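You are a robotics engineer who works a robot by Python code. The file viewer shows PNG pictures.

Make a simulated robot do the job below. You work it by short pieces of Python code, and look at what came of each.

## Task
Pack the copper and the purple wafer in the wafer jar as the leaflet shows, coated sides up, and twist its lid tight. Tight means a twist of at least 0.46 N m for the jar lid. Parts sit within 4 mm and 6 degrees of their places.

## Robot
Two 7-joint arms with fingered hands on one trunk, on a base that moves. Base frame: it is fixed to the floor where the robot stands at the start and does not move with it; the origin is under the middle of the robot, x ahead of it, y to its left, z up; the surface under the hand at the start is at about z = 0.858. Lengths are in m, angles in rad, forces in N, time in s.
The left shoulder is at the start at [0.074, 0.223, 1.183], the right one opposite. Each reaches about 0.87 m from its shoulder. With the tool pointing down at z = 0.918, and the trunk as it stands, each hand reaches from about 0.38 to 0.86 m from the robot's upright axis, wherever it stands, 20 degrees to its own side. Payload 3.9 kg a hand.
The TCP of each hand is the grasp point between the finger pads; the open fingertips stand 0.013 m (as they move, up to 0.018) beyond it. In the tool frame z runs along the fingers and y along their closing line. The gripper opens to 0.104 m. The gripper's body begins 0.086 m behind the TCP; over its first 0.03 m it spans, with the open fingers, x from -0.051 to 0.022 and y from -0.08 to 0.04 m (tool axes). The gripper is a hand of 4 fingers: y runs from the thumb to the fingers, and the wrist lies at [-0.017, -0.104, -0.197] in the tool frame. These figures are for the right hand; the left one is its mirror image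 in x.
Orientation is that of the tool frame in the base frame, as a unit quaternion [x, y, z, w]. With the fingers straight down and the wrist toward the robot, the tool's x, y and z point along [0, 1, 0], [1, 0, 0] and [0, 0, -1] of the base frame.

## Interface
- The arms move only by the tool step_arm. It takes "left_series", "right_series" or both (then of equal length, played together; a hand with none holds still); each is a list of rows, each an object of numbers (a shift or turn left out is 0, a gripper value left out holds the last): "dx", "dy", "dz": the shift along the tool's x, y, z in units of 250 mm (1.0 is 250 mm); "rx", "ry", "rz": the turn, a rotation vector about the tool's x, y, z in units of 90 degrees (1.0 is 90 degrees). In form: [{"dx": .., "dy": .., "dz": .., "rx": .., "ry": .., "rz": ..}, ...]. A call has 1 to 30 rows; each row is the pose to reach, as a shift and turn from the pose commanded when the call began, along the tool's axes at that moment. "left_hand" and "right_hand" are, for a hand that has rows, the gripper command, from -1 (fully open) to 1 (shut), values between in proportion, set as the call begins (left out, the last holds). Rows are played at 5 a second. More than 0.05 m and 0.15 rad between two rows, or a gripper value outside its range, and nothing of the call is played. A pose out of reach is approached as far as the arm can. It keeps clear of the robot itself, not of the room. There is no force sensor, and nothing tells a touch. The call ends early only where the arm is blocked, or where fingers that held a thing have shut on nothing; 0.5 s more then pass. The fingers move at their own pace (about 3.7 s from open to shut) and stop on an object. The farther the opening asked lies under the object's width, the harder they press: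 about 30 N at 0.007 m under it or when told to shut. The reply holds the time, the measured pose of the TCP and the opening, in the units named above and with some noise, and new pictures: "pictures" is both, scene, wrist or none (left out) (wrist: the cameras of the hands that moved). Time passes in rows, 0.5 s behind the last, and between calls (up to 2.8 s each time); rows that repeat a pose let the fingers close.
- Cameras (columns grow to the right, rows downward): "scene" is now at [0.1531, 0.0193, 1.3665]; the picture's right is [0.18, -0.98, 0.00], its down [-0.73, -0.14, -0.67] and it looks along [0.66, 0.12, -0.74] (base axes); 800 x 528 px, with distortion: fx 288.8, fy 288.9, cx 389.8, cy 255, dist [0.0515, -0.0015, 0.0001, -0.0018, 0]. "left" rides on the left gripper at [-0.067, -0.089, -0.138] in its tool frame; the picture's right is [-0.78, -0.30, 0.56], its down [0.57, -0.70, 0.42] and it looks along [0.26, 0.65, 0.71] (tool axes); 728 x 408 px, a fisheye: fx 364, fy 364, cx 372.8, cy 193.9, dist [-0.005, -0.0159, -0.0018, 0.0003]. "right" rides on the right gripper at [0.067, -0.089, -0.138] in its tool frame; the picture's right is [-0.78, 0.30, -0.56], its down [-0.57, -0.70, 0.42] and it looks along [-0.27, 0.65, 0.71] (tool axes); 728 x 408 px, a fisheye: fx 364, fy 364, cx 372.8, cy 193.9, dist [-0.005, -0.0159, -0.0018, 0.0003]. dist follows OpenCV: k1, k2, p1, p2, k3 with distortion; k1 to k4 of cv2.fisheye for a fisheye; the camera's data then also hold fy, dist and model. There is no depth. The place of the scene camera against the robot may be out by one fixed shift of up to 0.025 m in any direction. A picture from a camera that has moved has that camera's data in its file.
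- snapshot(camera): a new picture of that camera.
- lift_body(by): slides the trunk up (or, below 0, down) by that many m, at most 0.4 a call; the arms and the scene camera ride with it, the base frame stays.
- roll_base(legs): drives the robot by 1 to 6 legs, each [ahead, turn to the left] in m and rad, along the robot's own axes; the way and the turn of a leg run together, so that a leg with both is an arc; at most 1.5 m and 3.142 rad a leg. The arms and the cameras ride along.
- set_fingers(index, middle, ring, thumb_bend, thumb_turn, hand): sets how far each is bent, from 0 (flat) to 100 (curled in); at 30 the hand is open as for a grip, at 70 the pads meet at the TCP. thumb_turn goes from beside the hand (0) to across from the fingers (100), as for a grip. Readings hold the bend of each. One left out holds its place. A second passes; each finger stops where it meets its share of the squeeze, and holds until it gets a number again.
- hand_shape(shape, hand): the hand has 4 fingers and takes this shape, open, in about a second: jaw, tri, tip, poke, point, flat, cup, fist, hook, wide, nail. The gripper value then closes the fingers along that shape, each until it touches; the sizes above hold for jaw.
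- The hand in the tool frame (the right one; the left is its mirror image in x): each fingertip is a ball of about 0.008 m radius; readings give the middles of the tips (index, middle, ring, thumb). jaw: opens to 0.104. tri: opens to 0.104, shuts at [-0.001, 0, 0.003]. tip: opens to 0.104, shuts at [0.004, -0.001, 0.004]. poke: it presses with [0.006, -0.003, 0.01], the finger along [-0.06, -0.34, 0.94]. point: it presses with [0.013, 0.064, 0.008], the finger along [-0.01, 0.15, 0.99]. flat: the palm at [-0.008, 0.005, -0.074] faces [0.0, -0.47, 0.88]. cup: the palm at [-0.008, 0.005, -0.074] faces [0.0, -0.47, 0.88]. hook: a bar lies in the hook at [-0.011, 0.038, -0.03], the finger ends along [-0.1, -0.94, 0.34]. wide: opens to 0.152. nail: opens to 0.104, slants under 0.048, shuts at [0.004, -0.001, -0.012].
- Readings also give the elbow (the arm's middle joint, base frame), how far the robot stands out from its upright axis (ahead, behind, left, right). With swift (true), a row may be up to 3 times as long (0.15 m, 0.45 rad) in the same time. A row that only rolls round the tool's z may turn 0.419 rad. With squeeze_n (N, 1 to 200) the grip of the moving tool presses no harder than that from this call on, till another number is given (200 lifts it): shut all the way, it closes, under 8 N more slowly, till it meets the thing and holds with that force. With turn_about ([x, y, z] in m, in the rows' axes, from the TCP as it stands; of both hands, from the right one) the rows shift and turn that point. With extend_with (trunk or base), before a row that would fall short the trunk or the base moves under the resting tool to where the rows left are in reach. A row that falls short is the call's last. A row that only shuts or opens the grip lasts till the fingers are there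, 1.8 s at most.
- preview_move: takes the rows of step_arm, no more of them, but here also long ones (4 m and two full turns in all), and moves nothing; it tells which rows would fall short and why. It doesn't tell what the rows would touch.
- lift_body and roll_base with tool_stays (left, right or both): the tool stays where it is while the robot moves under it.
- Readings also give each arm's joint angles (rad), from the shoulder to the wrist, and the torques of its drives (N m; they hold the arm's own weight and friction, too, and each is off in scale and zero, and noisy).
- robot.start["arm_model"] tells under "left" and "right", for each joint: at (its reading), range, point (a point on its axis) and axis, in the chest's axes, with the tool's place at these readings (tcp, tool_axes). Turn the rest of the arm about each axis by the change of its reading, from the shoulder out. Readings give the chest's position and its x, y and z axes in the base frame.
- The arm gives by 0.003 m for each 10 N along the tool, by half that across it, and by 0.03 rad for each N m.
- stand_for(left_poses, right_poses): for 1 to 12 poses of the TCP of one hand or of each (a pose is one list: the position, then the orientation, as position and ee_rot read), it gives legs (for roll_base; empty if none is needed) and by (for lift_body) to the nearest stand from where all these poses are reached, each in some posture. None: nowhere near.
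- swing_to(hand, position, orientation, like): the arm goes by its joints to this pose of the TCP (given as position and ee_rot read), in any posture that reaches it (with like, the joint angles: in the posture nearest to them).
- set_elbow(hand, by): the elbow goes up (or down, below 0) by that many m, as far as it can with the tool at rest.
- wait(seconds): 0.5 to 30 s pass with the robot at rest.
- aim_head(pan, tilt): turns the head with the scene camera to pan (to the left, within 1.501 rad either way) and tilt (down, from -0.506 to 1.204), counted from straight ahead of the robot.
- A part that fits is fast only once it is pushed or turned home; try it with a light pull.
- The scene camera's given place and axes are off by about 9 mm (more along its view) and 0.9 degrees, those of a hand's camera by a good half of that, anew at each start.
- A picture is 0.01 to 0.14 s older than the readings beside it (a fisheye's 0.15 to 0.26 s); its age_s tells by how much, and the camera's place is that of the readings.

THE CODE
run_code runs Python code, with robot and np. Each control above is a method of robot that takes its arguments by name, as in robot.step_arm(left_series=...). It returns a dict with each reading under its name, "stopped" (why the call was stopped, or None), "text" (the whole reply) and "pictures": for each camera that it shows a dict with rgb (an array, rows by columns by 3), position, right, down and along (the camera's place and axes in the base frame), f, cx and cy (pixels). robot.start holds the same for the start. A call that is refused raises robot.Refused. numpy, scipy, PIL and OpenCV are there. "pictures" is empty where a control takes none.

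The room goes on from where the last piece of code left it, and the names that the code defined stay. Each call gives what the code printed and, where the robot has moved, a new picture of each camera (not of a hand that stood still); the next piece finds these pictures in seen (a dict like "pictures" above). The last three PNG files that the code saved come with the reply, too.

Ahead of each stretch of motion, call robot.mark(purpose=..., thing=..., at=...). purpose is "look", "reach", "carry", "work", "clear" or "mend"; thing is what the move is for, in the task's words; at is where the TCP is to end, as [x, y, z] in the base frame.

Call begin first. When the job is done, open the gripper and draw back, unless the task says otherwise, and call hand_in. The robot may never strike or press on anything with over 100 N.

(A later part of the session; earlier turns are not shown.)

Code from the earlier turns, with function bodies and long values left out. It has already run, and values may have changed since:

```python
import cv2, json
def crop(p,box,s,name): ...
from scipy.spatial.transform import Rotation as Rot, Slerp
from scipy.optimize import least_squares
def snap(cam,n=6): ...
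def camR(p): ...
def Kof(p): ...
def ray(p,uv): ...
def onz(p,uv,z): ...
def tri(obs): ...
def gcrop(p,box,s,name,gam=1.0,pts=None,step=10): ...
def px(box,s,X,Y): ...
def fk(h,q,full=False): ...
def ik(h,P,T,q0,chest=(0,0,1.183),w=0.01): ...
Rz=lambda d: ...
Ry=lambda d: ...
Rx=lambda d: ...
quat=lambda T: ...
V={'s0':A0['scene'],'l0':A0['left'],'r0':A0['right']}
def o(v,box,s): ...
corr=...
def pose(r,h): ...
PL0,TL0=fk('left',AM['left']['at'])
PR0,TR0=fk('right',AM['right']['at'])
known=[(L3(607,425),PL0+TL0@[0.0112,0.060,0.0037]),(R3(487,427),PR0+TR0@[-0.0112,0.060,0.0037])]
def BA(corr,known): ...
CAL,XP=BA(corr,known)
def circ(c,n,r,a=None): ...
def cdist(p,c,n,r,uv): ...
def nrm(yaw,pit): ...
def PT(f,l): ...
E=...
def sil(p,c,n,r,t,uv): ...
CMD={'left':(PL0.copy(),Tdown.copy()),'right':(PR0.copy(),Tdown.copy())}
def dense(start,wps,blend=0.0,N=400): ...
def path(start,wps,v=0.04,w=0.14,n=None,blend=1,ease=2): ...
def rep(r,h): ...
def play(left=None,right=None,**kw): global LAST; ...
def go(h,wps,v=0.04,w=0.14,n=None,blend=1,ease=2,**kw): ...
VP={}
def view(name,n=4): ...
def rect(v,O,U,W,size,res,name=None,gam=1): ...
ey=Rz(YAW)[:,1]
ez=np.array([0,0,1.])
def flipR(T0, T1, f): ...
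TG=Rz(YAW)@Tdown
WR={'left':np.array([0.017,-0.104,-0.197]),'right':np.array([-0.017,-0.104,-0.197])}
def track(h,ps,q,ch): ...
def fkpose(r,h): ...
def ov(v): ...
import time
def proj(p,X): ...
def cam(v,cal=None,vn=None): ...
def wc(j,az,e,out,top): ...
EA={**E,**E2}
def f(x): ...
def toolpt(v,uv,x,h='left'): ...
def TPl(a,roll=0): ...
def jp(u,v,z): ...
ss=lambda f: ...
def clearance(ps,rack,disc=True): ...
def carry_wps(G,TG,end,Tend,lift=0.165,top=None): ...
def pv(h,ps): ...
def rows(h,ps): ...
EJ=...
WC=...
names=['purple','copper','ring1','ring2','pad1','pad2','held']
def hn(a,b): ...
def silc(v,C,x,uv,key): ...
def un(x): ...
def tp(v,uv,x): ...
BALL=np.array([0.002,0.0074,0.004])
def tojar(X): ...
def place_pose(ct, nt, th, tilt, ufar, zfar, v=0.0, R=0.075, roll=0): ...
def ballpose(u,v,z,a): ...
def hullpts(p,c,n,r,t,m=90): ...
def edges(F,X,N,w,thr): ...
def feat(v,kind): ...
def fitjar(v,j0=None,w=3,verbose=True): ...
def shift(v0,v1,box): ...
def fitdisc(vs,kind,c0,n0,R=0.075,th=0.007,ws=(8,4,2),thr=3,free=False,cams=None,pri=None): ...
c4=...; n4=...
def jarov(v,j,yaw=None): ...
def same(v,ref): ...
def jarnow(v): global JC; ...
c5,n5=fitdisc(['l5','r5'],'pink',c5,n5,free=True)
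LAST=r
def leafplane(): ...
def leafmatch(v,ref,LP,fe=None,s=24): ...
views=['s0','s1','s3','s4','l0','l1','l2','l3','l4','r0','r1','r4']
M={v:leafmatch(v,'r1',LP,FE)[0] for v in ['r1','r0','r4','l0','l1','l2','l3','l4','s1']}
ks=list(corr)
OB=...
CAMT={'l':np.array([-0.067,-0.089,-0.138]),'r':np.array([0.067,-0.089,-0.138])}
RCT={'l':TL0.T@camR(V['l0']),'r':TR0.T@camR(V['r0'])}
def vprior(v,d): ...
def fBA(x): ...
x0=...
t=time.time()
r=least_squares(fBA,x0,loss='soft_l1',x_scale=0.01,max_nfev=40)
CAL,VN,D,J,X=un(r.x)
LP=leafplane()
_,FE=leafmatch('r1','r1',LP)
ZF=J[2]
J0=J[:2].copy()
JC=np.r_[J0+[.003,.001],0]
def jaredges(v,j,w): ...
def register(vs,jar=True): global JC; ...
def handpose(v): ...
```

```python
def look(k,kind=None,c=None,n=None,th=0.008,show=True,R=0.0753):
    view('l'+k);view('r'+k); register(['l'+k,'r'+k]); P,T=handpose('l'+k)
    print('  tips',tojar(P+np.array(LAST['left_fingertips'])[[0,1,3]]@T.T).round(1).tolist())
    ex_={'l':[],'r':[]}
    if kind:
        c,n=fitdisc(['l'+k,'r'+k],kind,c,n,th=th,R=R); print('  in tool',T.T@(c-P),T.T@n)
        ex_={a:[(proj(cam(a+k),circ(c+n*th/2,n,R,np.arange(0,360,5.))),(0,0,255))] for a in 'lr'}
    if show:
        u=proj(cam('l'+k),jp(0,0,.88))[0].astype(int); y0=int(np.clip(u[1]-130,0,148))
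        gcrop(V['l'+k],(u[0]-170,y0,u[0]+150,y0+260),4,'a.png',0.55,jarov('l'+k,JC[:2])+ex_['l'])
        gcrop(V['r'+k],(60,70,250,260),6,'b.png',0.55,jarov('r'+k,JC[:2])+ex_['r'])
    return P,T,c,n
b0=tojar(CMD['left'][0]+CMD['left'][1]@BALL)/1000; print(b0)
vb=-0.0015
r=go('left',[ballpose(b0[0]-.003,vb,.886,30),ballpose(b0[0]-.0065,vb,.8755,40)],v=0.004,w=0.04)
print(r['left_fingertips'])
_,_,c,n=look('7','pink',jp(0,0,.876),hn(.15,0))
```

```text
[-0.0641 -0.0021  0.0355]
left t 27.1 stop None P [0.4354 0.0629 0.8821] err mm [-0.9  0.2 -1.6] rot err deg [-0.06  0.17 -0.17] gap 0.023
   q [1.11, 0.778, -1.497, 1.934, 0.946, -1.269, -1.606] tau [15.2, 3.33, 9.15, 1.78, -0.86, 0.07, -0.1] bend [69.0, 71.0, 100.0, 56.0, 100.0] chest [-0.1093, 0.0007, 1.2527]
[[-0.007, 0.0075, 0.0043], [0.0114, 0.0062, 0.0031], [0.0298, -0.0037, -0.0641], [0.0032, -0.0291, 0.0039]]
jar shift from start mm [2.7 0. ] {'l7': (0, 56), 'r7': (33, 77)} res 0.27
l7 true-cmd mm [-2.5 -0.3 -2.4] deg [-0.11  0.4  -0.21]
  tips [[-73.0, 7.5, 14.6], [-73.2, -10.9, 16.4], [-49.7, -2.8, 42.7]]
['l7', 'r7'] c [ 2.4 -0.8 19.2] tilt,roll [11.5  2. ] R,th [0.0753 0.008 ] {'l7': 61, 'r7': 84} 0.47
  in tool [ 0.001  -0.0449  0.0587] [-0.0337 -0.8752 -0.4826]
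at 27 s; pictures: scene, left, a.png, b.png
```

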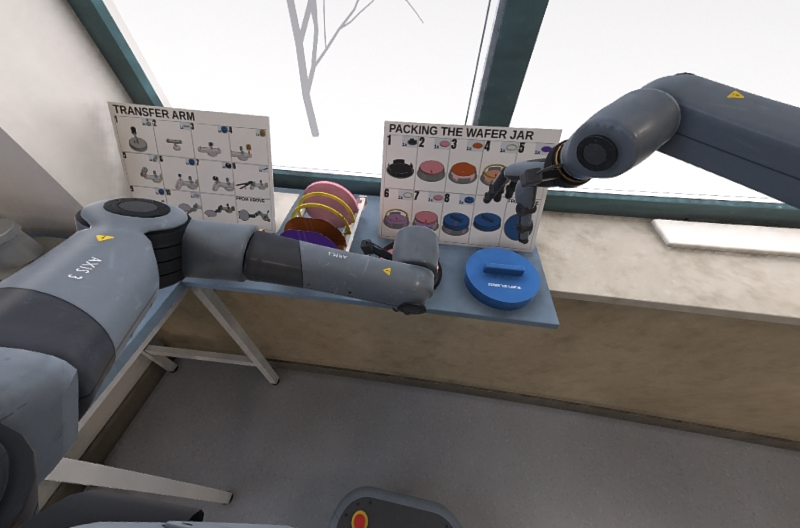

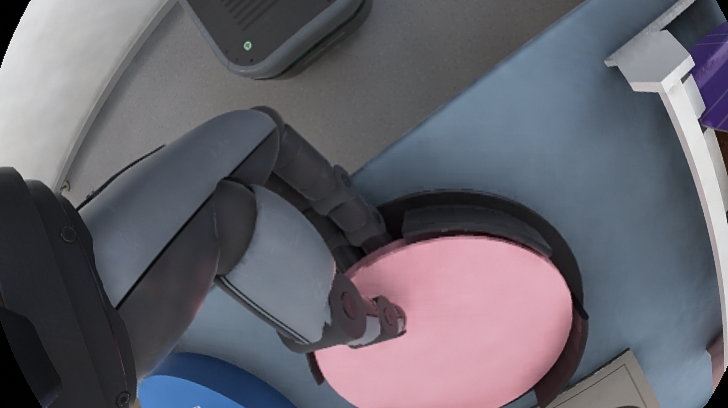

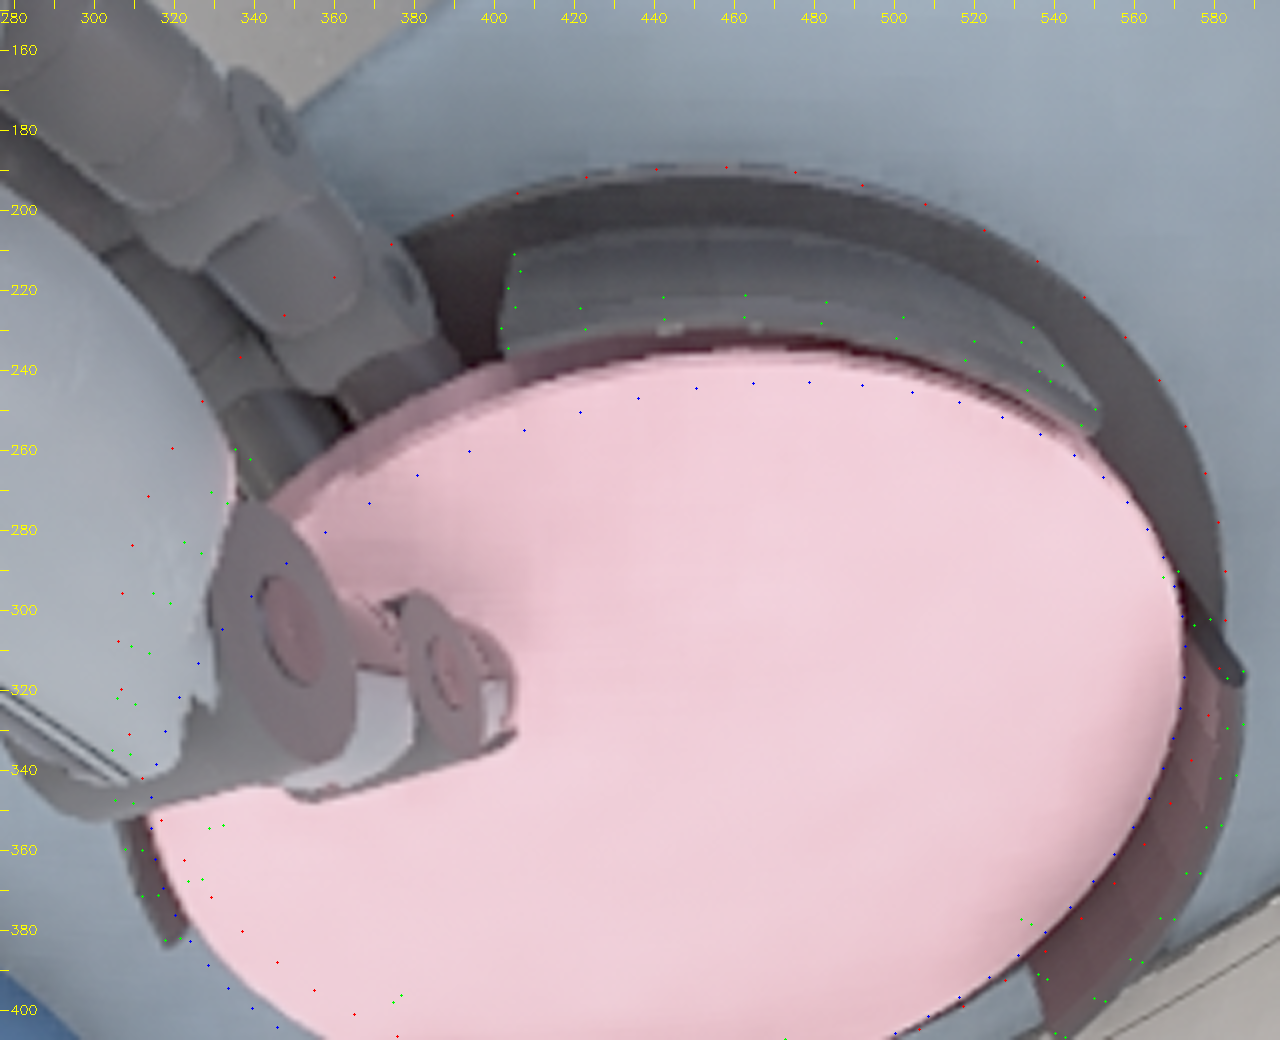

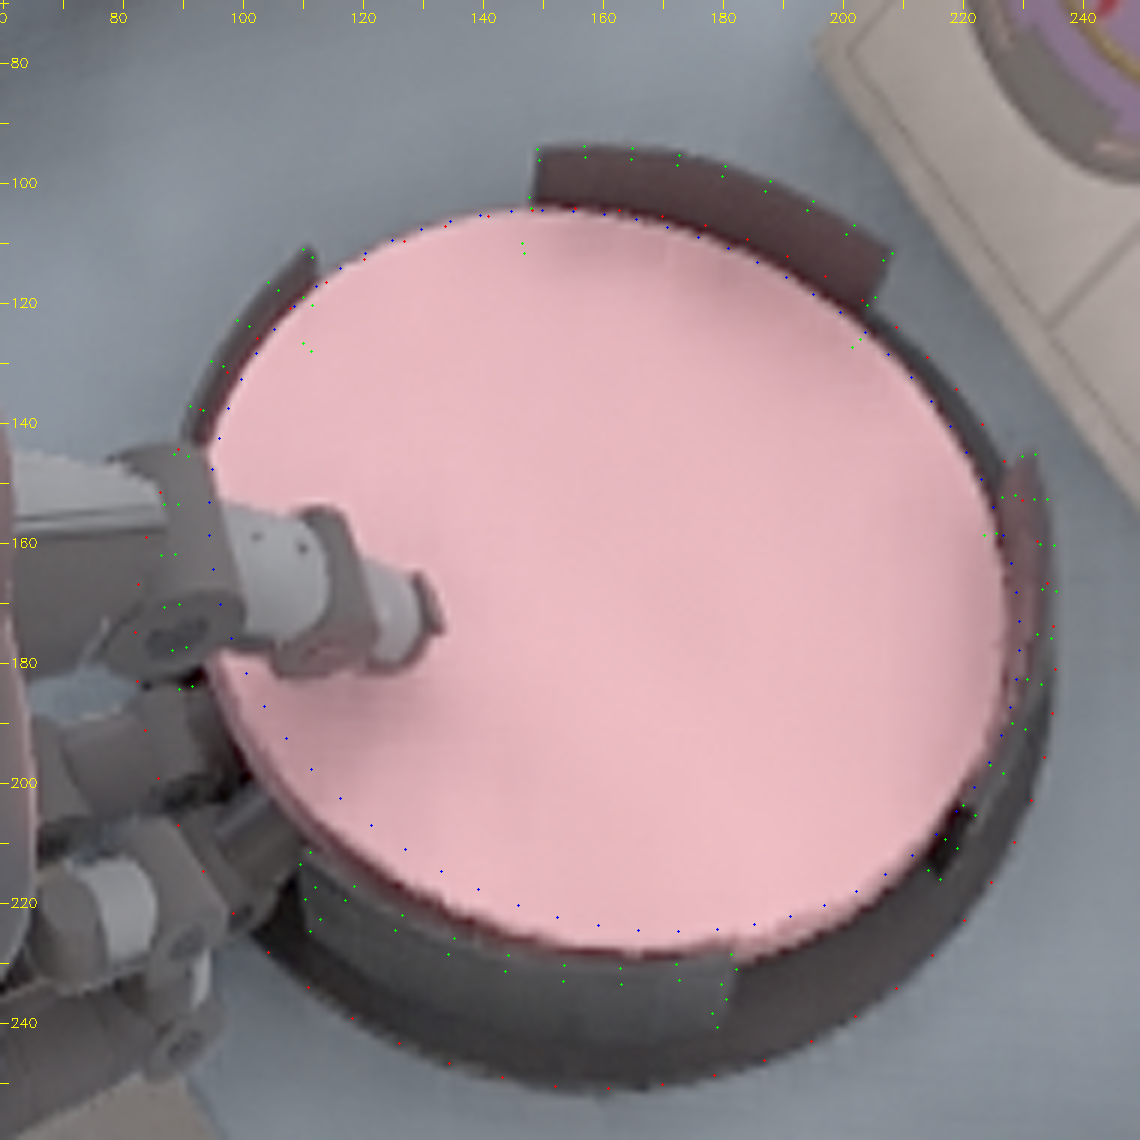

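```python
robot.mark(purpose='clear',thing='pink pad',at=jp(-.105,0,.90).tolist())
r=go('left',[ballpose(-.074,vb,.8765,45),ballpose(-.090,vb,.8755,47),ballpose(-.100,vb,.877,47)],v=0.004,w=0.04)
print(r['left_fingertips'])
_,_,c,n=look('8','pink',jp(-.002,0,.864),ez)
```

```text
left t 29.6 stop None P [0.4088 0.0628 0.8828] err mm [ 0.8  1.4 -2.2] rot err deg [-0.19 -0.34 -0.36] gap 0.023
   q [1.112, 0.798, -1.464, 1.979, 1.079, -1.312, -1.632] tau [15.32, 3.68, 9.61, 2.67, -0.83, 0.06, -0.1] bend [69.0, 70.0, 100.0, 56.0, 100.0] chest [-0.1088, 0.0007, 1.2527]
[[-0.007, 0.0075, 0.0043], [0.0107, 0.0064, 0.0044], [0.0298, -0.0037, -0.0641], [0.0032, -0.0291, 0.0039]]
jar shift from start mm [2.6 0.1] {'l8': (0, 61), 'r8': (33, 96)} res 0.32
l8 true-cmd mm [ 0.8 -0.4 -5.2] deg [-0.13 -0.26 -0.62]
  tips [[-98.9, 7.0, 13.2], [-98.2, -10.7, 13.9], [-72.6, -3.4, 38.6]]
['l8', 'r8'] c [ 2.4 -0.7  5.7] tilt,roll [ 2.6 -0.6] R,th [0.0753 0.008 ] {'l8': 33, 'r8': 72} 0.29
  in tool [-0.0004 -0.0611  0.0792] [ 0.0125 -0.7174 -0.6966]
at 30 s; pictures: scene, left, a.png, b.png
```

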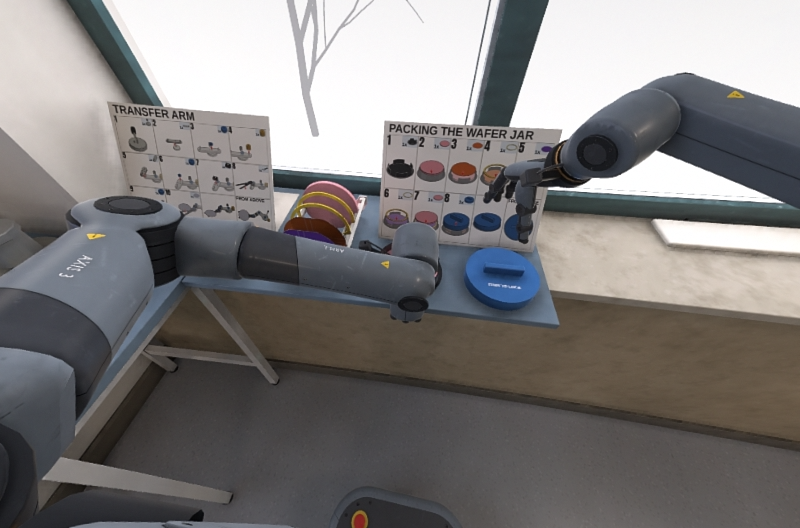

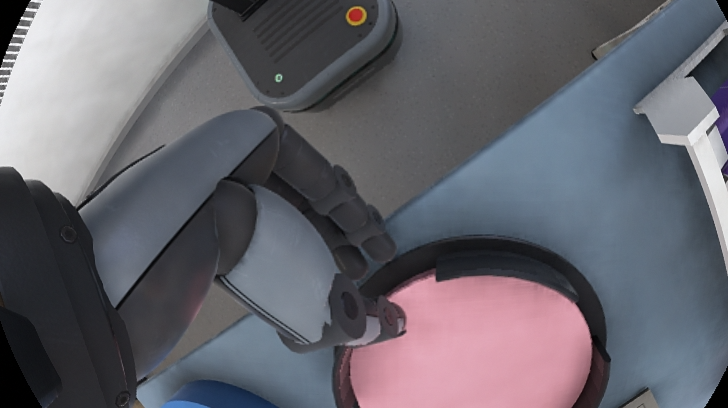

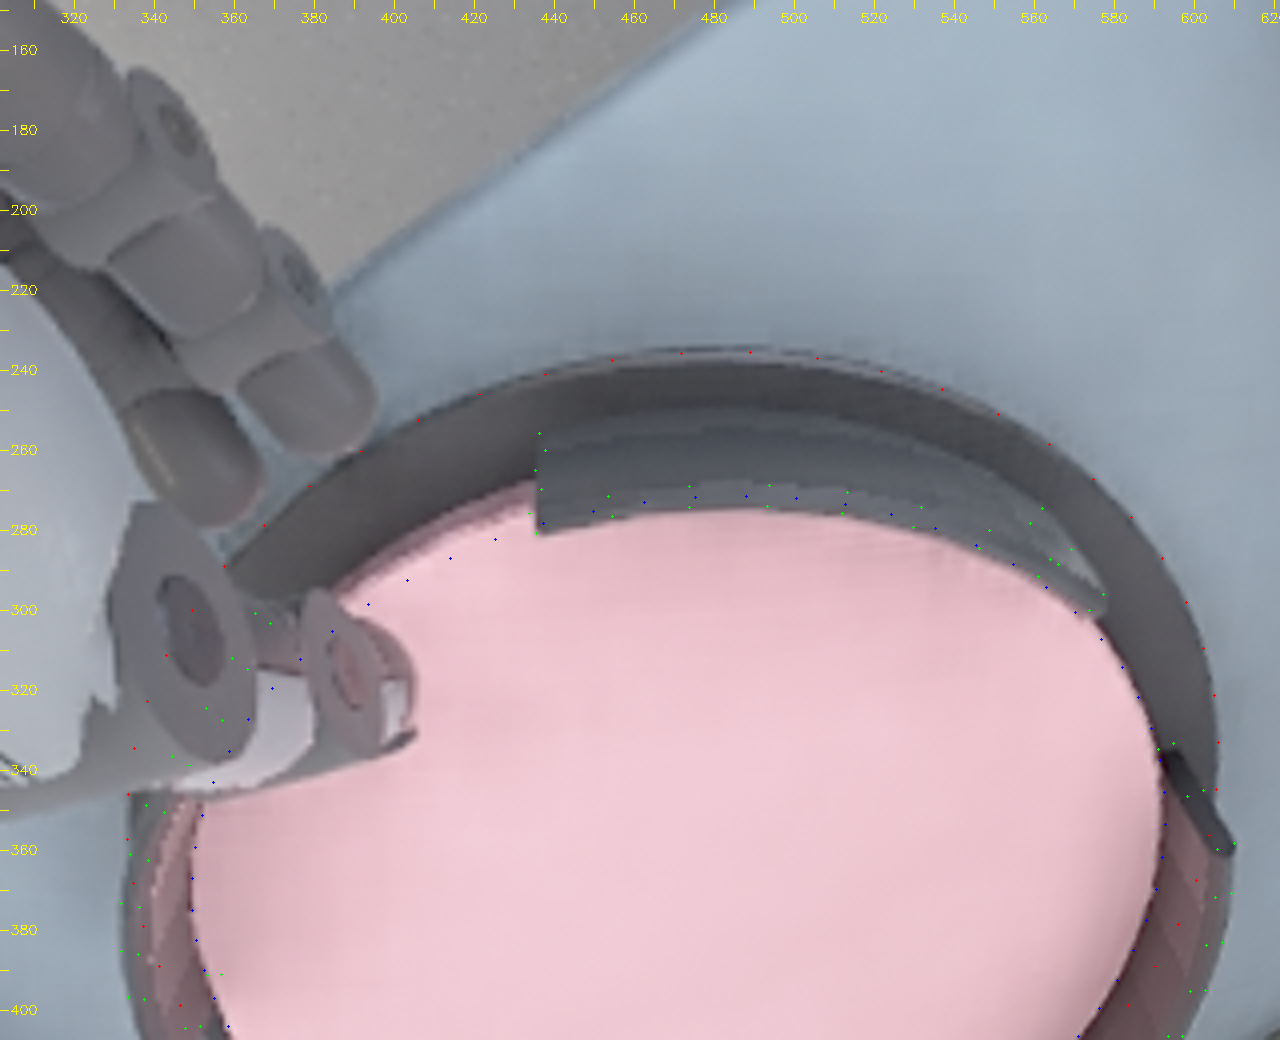

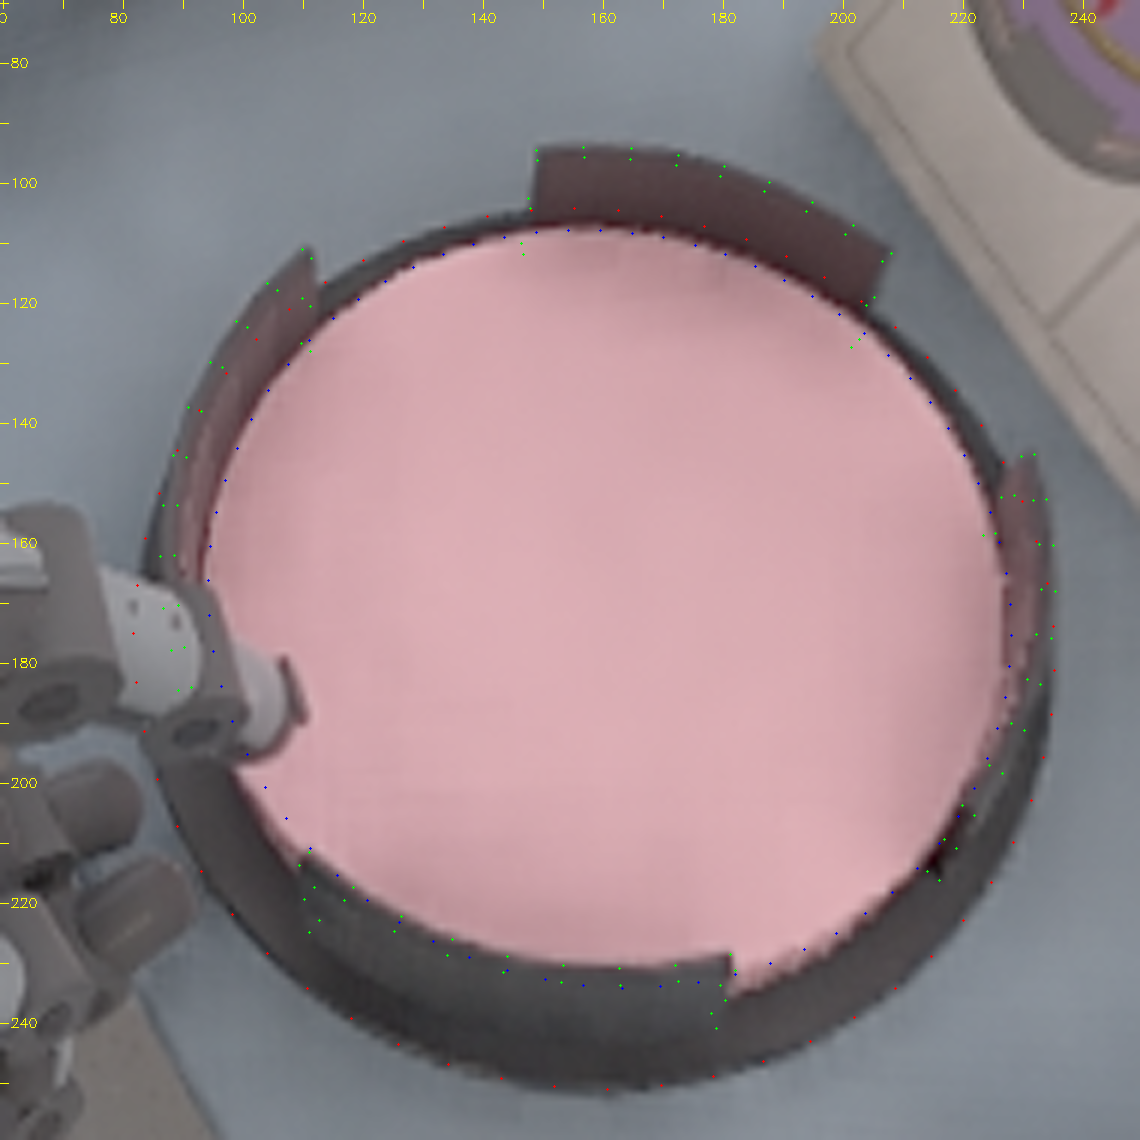

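```python
def occluded(C,uv,z):
    # does the ray to a point at height z pass a near wall?
    d=ray(C,uv); o_=C['position']; zs=np.linspace(z+0.001,ZF+J[8]+.001,25); out=np.zeros(len(uv),bool)
    for zz in zs:
        X=o_+d*((zz-o_[2])/d[:,2])[:,None]; q=tojar(X); rr=np.hypot(q[:,0],q[:,1]); az=np.degrees(np.arctan2(q[:,1],q[:,0]))%90
        near=((X-JC)[:,:2]*d[:,:2]).sum(1)<0
        out|=near&(rr>76.8)&(rr<81.5)&(abs(az-45)<29.5)
    return out
def fitflat(vs,kind,ztop,th,R=0.0753,fix=(),thr=3,tilt=False):
    x=np.r_[JC[:2],ztop,R,th,0,0]; x00=x.copy(); C={v:cam(v) for v in vs}; wt=np.array([0,0,10,10,10,0,0.]); wt[list(fix)]=1e5
    if not tilt: wt[5:]=1e4
    for w in (6,3,2):
        UV={}
        for v in vs:
            X,N=hullpts(C[v],x[:3]-ez*x[4]/2,hn(*x[5:]),x[3],x[4],160); uv=edges(feat(v,kind),X,N,w,thr); UV[v]=uv[~occluded(C[v],uv,x[2]-x[4])] if len(uv) else uv
        r=least_squares(lambda x:np.r_[np.concatenate([sil(C[v],x[:3]-ez*x[4]/2,hn(*x[5:]),x[3],x[4],UV[v]) for v in vs if len(UV[v])]),(x-x00)*wt],x,loss='cauchy',f_scale=.4,x_scale=.001); x=r.x
    print(kind,'top centre',tojar(x[:3]).round(1),'R,th',(x[3:5]*1000).round(1),'tilt',np.degrees(x[5:]).round(1),{v:len(UV[v]) for v in vs},np.median(abs(r.fun)).round(2)); return x
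fitflat(['l8','r8'],'pink',.866,.008);fitflat(['l8','r8'],'pink',.866,.008,fix=(3,4));fitflat(['l8','r8'],'pink',.866,.008,fix=(4,),tilt=True)
def top_of(k,h): return D[k][:3]+(circ([0,0,0],nrm(*D[k][3:5]),1,[0])[0])*h
def back_wps(end,Tend,zmid=1.10):
    P,T=CMD['left']; p0=P+[-0.005,0,0.06]; wps=[(p0,flipR(Tend,T,0.93))]
    for f in np.linspace(0,1,9)[1:]:
        p=p0+(end-p0)*[f**1.5,f**1.3,0]; p[2]=p0[2]+(end[2]-p0[2])*(1-(1-f)**2.5)+0.025*np.sin(np.pi*f)
        wps.append((p,flipR(Tend,T,0.93*(1-f))))
    return wps
Gc=top_of('copper',0.069)-ey*0.0015; print(Gc)
ps=path(CMD['left'],back_wps(Gc+[0,0,0.04],TG),v=0.035,w=0.14); print(len(ps),clearance(ps,['pad1','ring2','ring1','copper','purple'],disc=False)); pv('left',ps)
```

```text
pink top centre [ 0.8 -0.3 10.4] R,th [74.7 11.1] tilt [0. 0.] {'l8': 51, 'r8': 115} 0.2
pink top centre [ 0.9 -0.4  9.2] R,th [75.3  8. ] tilt [-0. -0.] {'l8': 52, 'r8': 114} 0.36
pink top centre [ 1.6 -0.4 10.7] R,th [74.7  8. ] tilt [ 1.6 -0.1] {'l8': 51, 'r8': 117} 0.23
[0.4853 0.2889 1.0141]
25 {'pad1': 0.123, 'ring2': 0.078, 'ring1': 0.045, 'copper': 0.039, 'purple': 0.04, 'leaflet': 0.198, 'leaflet2': 0.226, 'rails': 0.126, 'jar': 0.023, 'right': 0.148}
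every row is in reach
at 30 s; pictures: scene
```

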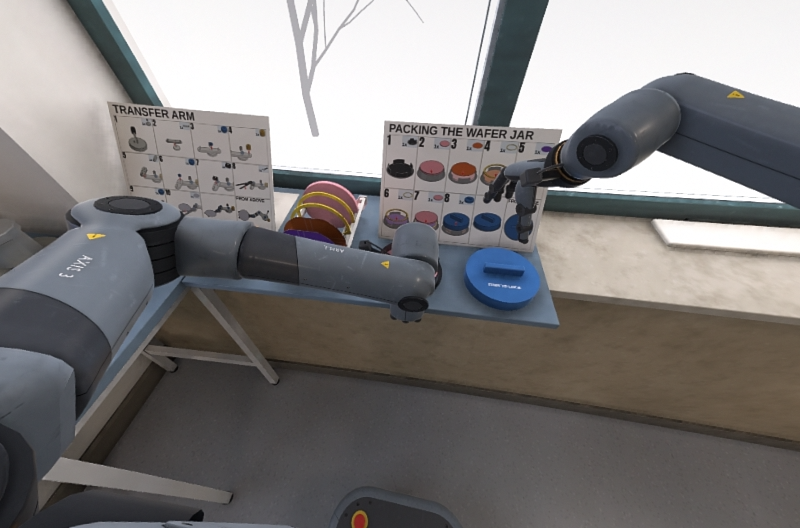

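```python
CMD['left']=(CMD['left'][0]+[0.0002,0.0007,-0.0012],CMD['left'][1])
robot.mark(purpose='reach',thing='copper wafer',at=Gc.tolist())
ps=path(CMD['left'],back_wps(Gc+[0,0,0.035],TG),v=0.035,w=0.14)
r=play(left=ps,left_hand=0.55); print(r['left_fingertips'])
view('l9');view('r9');view('s9'); register(['l9','r9','s9']); P,T=handpose('l9')
fitflat(['l9','r9','s9'],'pink',.868,.008)
def ovr(v,ks_): return [(proj(cam(v),circ(D[k][:3],nrm(*D[k][3:5]),D[k][5],np.arange(0,360,4.))),(0,255,0)) for k in ks_]
gcrop(V['l9'],(290,130,620,408),4,'a.png',0.6,ovr('l9',['copper','purple','ring1','ring2'])+[(proj(cam('l9'),[top_of('copper',.069)+ey*s for s in np.linspace(-.028,.028,15)]),(255,0,0))])
```

```text
left t 35.1 stop None P [0.4873 0.2902 1.0503] err mm [2.  1.3 1.2] rot err deg [-0.09  0.24 -0.13] gap 0.0231
   q [0.702, 1.422, -0.766, 2.08, 0.956, -1.103, 0.983] tau [13.83, 7.79, 10.66, 1.13, -1.35, 0.52, -0.07] bend [60.0, 61.0, 95.0, 61.0, 100.0] chest [-0.1088, 0.0007, 1.2526]
[[-0.0086, 0.0207, 0.0045], [0.0105, 0.0187, 0.0044], [0.03, -0.0067, -0.0543], [-0.0001, -0.0206, 0.0028]]
jar shift from start mm [2.7 0.5] {'l9': (18, 93), 'r9': (33, 109), 's9': (28, 96)} res 0.25
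l9 true-cmd mm [ 1.8  0.9 -0.3] deg [-0.11  0.33 -0.  ]
pink top centre [ 0.4 -0.8 10.4] R,th [74.9  3.6] tilt [ 0. -0.] {'l9': 103, 'r9': 126, 's9': 98} 0.22
at 35 s; pictures: scene, left, a.png
```

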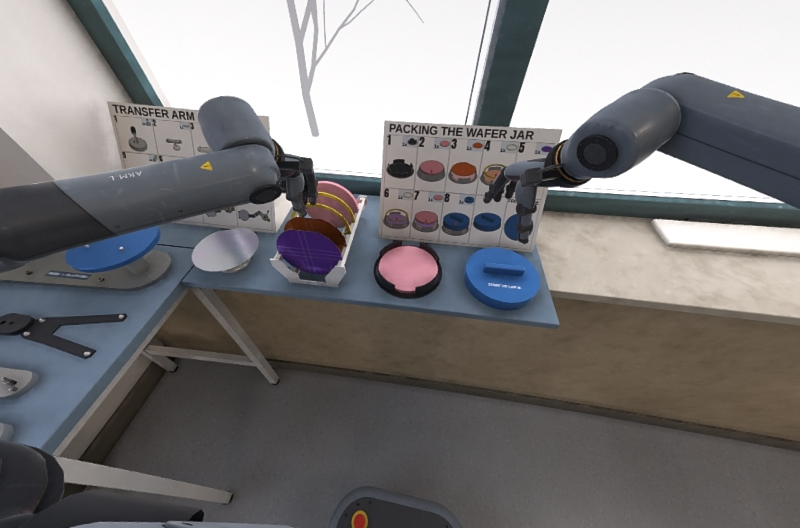

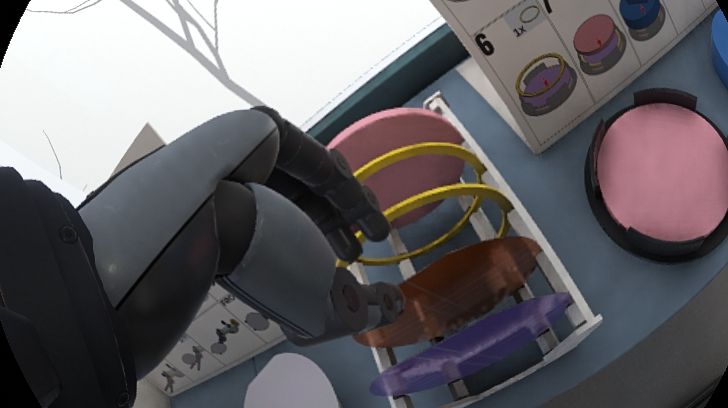

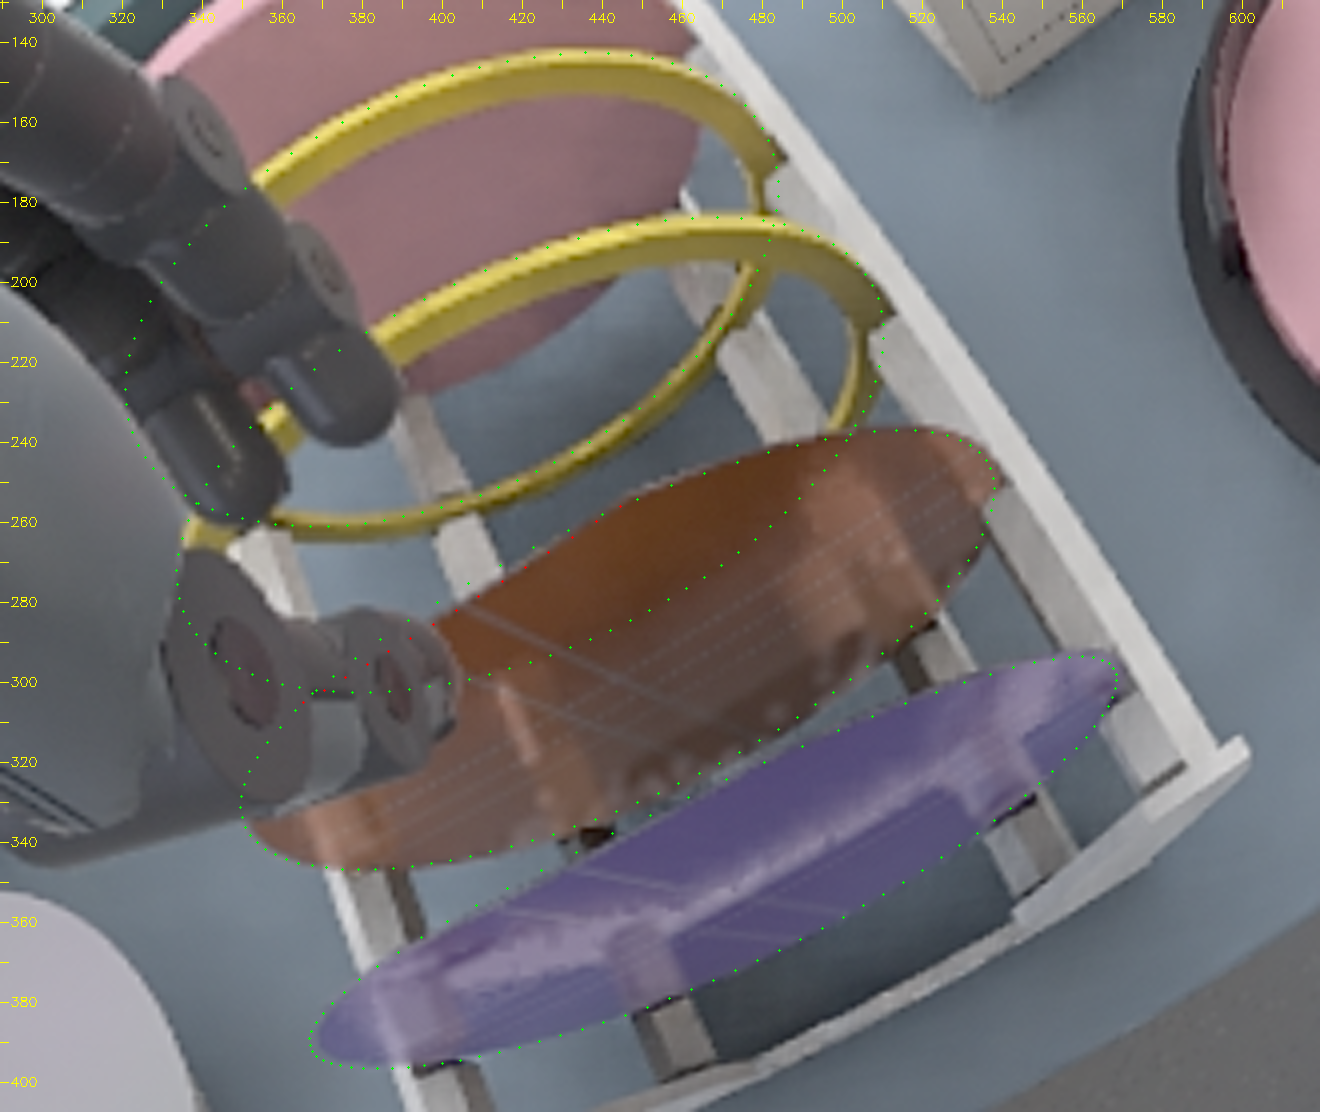

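```python
G=np.array([0.4855,0.288,1.0128])
r=go('left',[(G,TG)],v=0.015)
r=play(left=[CMD['left']]*2,left_hand=1,squeeze_n=6)
print(r['left_fingertips'])
view('l10'); gcrop(V['l10'],(290,150,600,408),4,'a.png',0.6)
```

```text
left t 36.4 stop None P [0.4865 0.2889 1.0122] err mm [ 1.   0.9 -0.6] rot err deg [ 0.08  0.24 -0.29] gap 0.0231
   q [0.649, 1.379, -0.805, 2.056, 0.86, -1.056, 1.007] tau [13.16, 8.17, 10.89, 1.49, -1.34, 0.63, 0.03] bend [60.0, 61.0, 95.0, 61.0, 100.0] chest [-0.1088, 0.0008, 1.2526]
left t 38.1 stop None P [0.4879 0.2883 1.0118] err mm [ 2.4  0.3 -1. ] rot err deg [-0.    0.16 -0.29] gap 0.0001
   q [0.649, 1.379, -0.805, 2.056, 0.859, -1.054, 1.009] tau [12.68, 7.92, 9.86, 2.0, -0.78, 0.21, -0.08] bend [70.0, 71.0, 97.0, 71.0, 100.0] chest [-0.1081, 0.0004, 1.2534]
[[-0.0073, 0.0051, 0.0033], [0.011, 0.0047, 0.0043], [0.0305, -0.0066, -0.0576], [0.0005, -0.0083, 0.0035]]
at 38 s; pictures: scene, left, a.png
```

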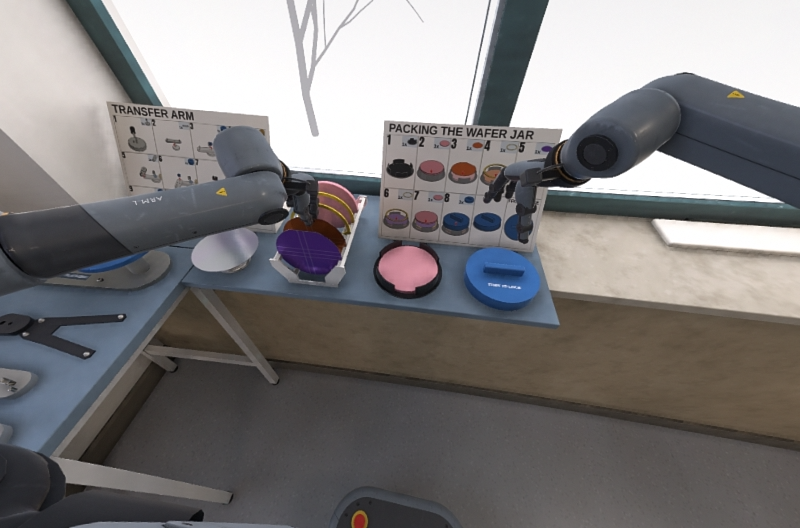

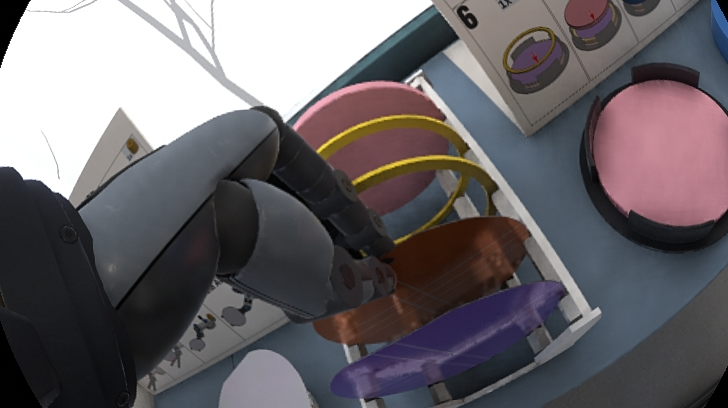

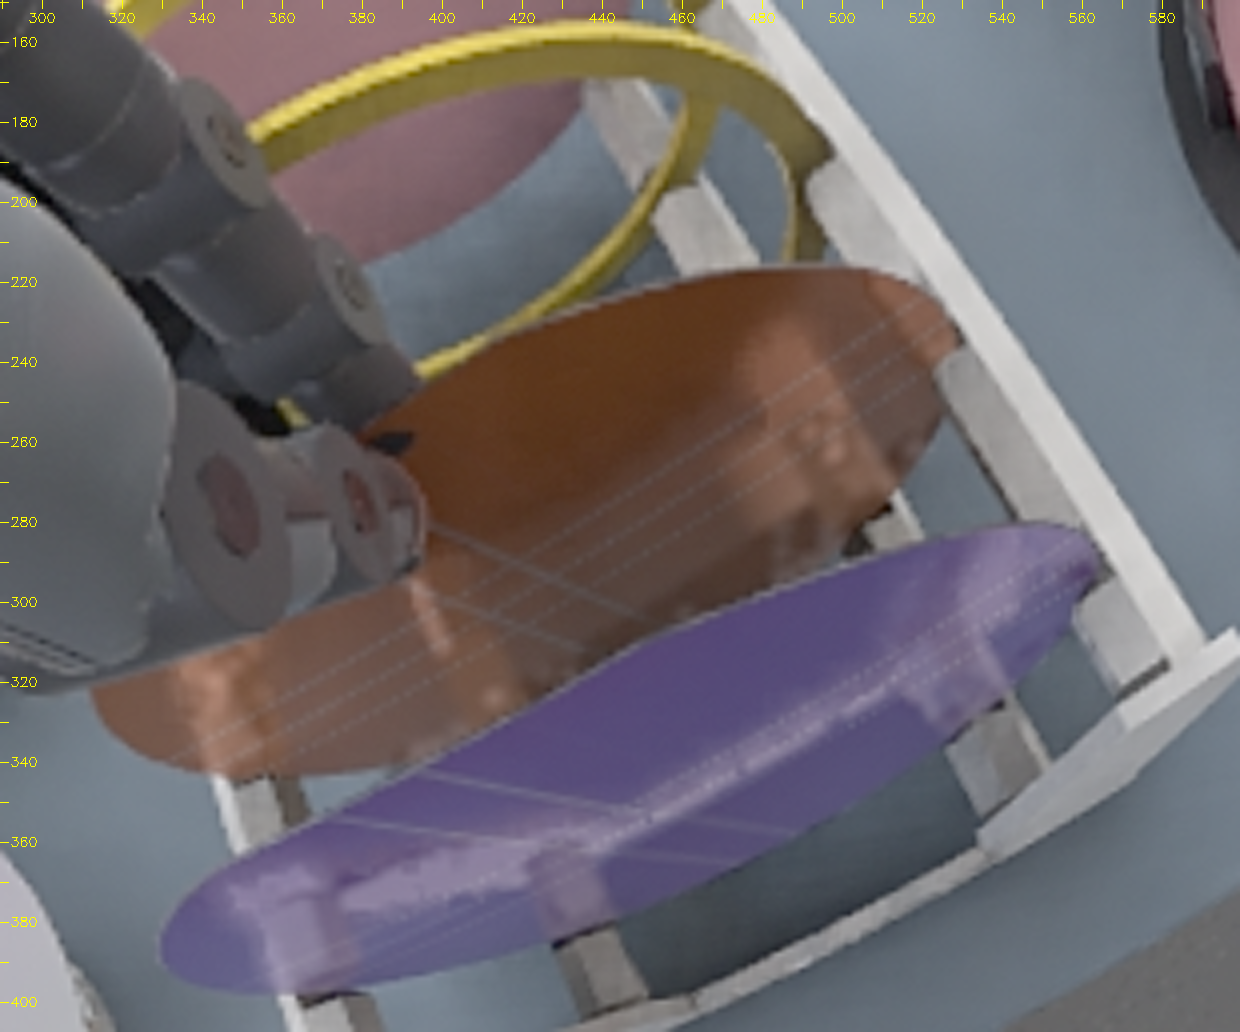

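```python
robot.mark(purpose='carry',thing='copper wafer',at=jp(-.066,0,.90).tolist())
pv('left',carry_wps(G,TG,jp(-.066,0,.93),TPl(10),lift=0.165,top=(0.45,0.08,1.03)))
r=go('left',[(G+[0,0,0.165],TG)],v=0.024,ease=4)
print(r['left_fingertips'])
view('l11'); gcrop(V['l11'],(290,150,600,408),4,'a.png',0.6)
```

```text
every row is in reach
left t 40.8 stop None P [0.4869 0.2888 1.1771] err mm [ 1.4  0.8 -0.7] rot err deg [-0.    0.16 -0.29] gap 0.0001
   q [0.922, 1.464, -0.635, 2.053, 1.23, -1.328, 0.874] tau [13.88, 7.7, 10.65, -0.58, -1.31, 0.69, 0.0] bend [70.0, 71.0, 100.0, 70.0, 100.0] chest [-0.1086, 0.0007, 1.2529]
[[-0.0073, 0.0051, 0.0033], [0.0108, 0.004, 0.0054], [0.0301, -0.0044, -0.0635], [0.0005, -0.0083, 0.0035]]
at 41 s; pictures: scene, left, a.png
```

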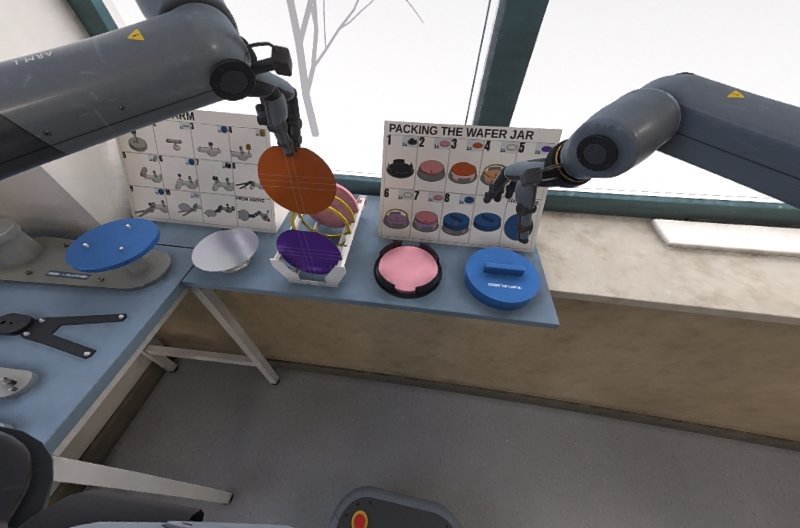

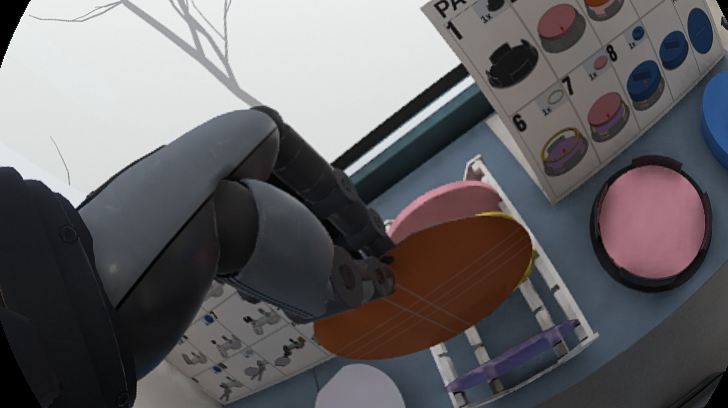

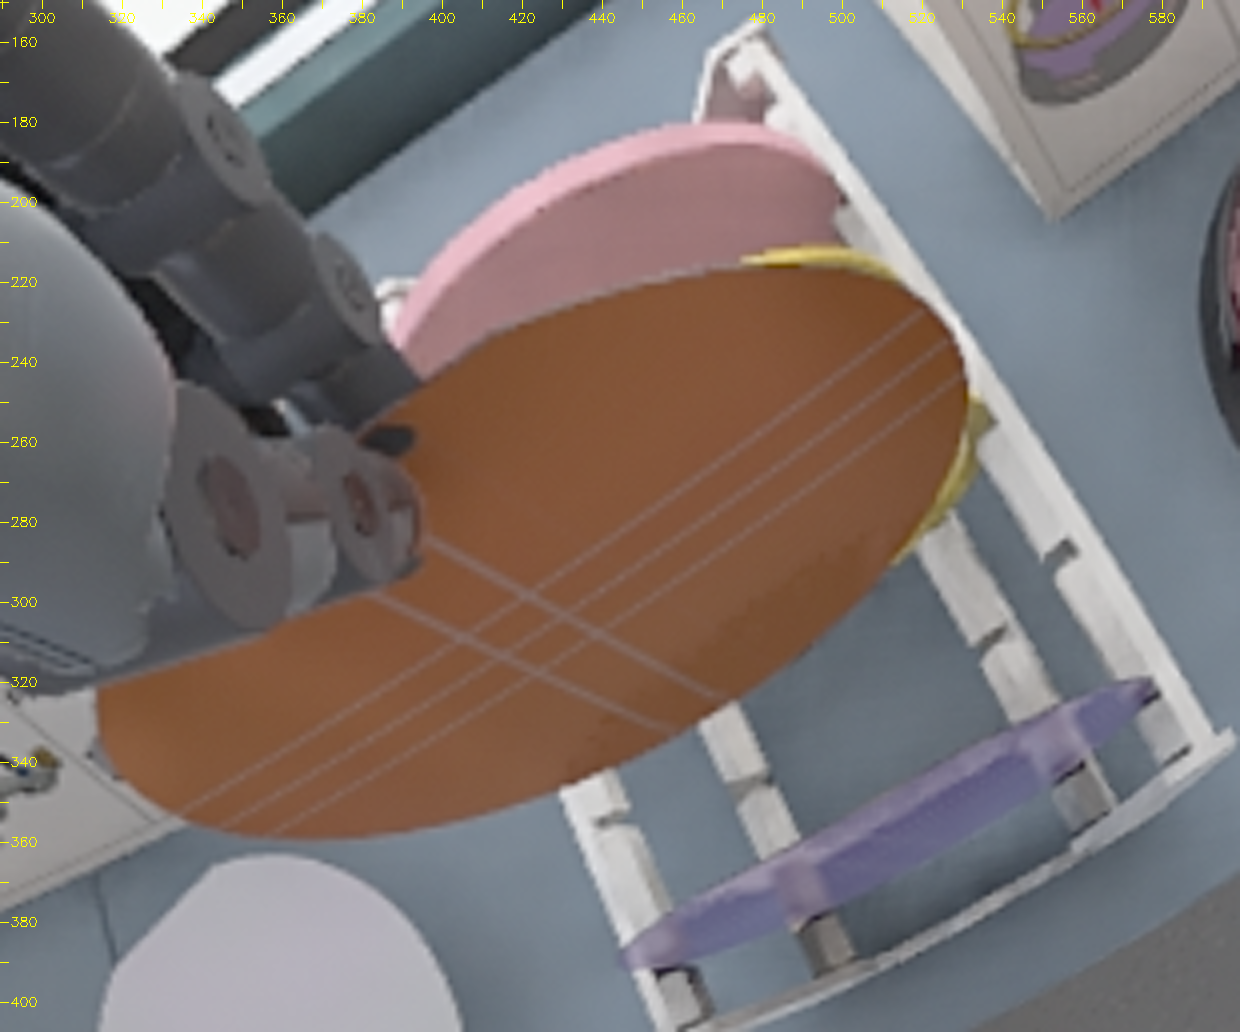

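```python
H=jp(-0.066,0,0.942)
w=carry_wps(G,TG,H,TPl(16),lift=0.165,top=(0.445,0.08,1.03))[2:]
ps=path(CMD['left'],w,v=0.03,w=0.125); print(len(ps),clearance(ps,['pad1','ring2','ring1','purple']))
r=play(left=ps); print(r['left_fingertips'])
P,T=CMD['left']
P,T,c,n=look('12','copper',P+T@[0,-.006,.066],T@[0,-1,-.06],th=0.001,R=0.075)
```

```text
31 {'pad1': 0.084, 'ring2': 0.052, 'ring1': 0.034, 'purple': 0.03, 'leaflet': 0.051, 'leaflet2': 0.213, 'rails': 0.063, 'jar': 0.014, 'right': 0.113}
left t 47.9 stop None P [0.4404 0.0644 0.9404] err mm [ 1.1  1.8 -1.6] rot err deg [-0.01  0.03 -0.18] gap 0.0001
   q [1.152, 0.85, -1.662, 2.122, 0.424, -1.321, -1.286] tau [14.75, 3.32, 9.09, 3.07, -1.41, -0.06, -0.09] bend [70.0, 71.0, 100.0, 70.0, 100.0] chest [-0.1088, 0.0001, 1.25]
[[-0.0068, 0.004, 0.0033], [0.0114, 0.0039, 0.0041], [0.0295, -0.0045, -0.0639], [-0.0002, -0.0094, 0.0025]]
jar shift from start mm [2.5 0.3] {'l12': (21, 56), 'r12': (33, 77)} res 0.3
l12 true-cmd mm [0.7 2.9 1.5] deg [ 0.07 -0.05 -0.02]
  tips [[-62.8, 9.8, 80.4], [-62.0, -8.4, 80.3], [-59.9, 3.2, 93.5]]
['l12', 'r12'] c [-0.2  2.6 60. ] tilt,roll [22.5  3.3] R,th [0.075 0.001] {'l12': 76, 'r12': 80} 0.27
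  in tool [0.0005 0.0065 0.0691] [-0.0588 -0.9916  0.1149]
at 48 s; pictures: scene, left, a.png, b.png
```

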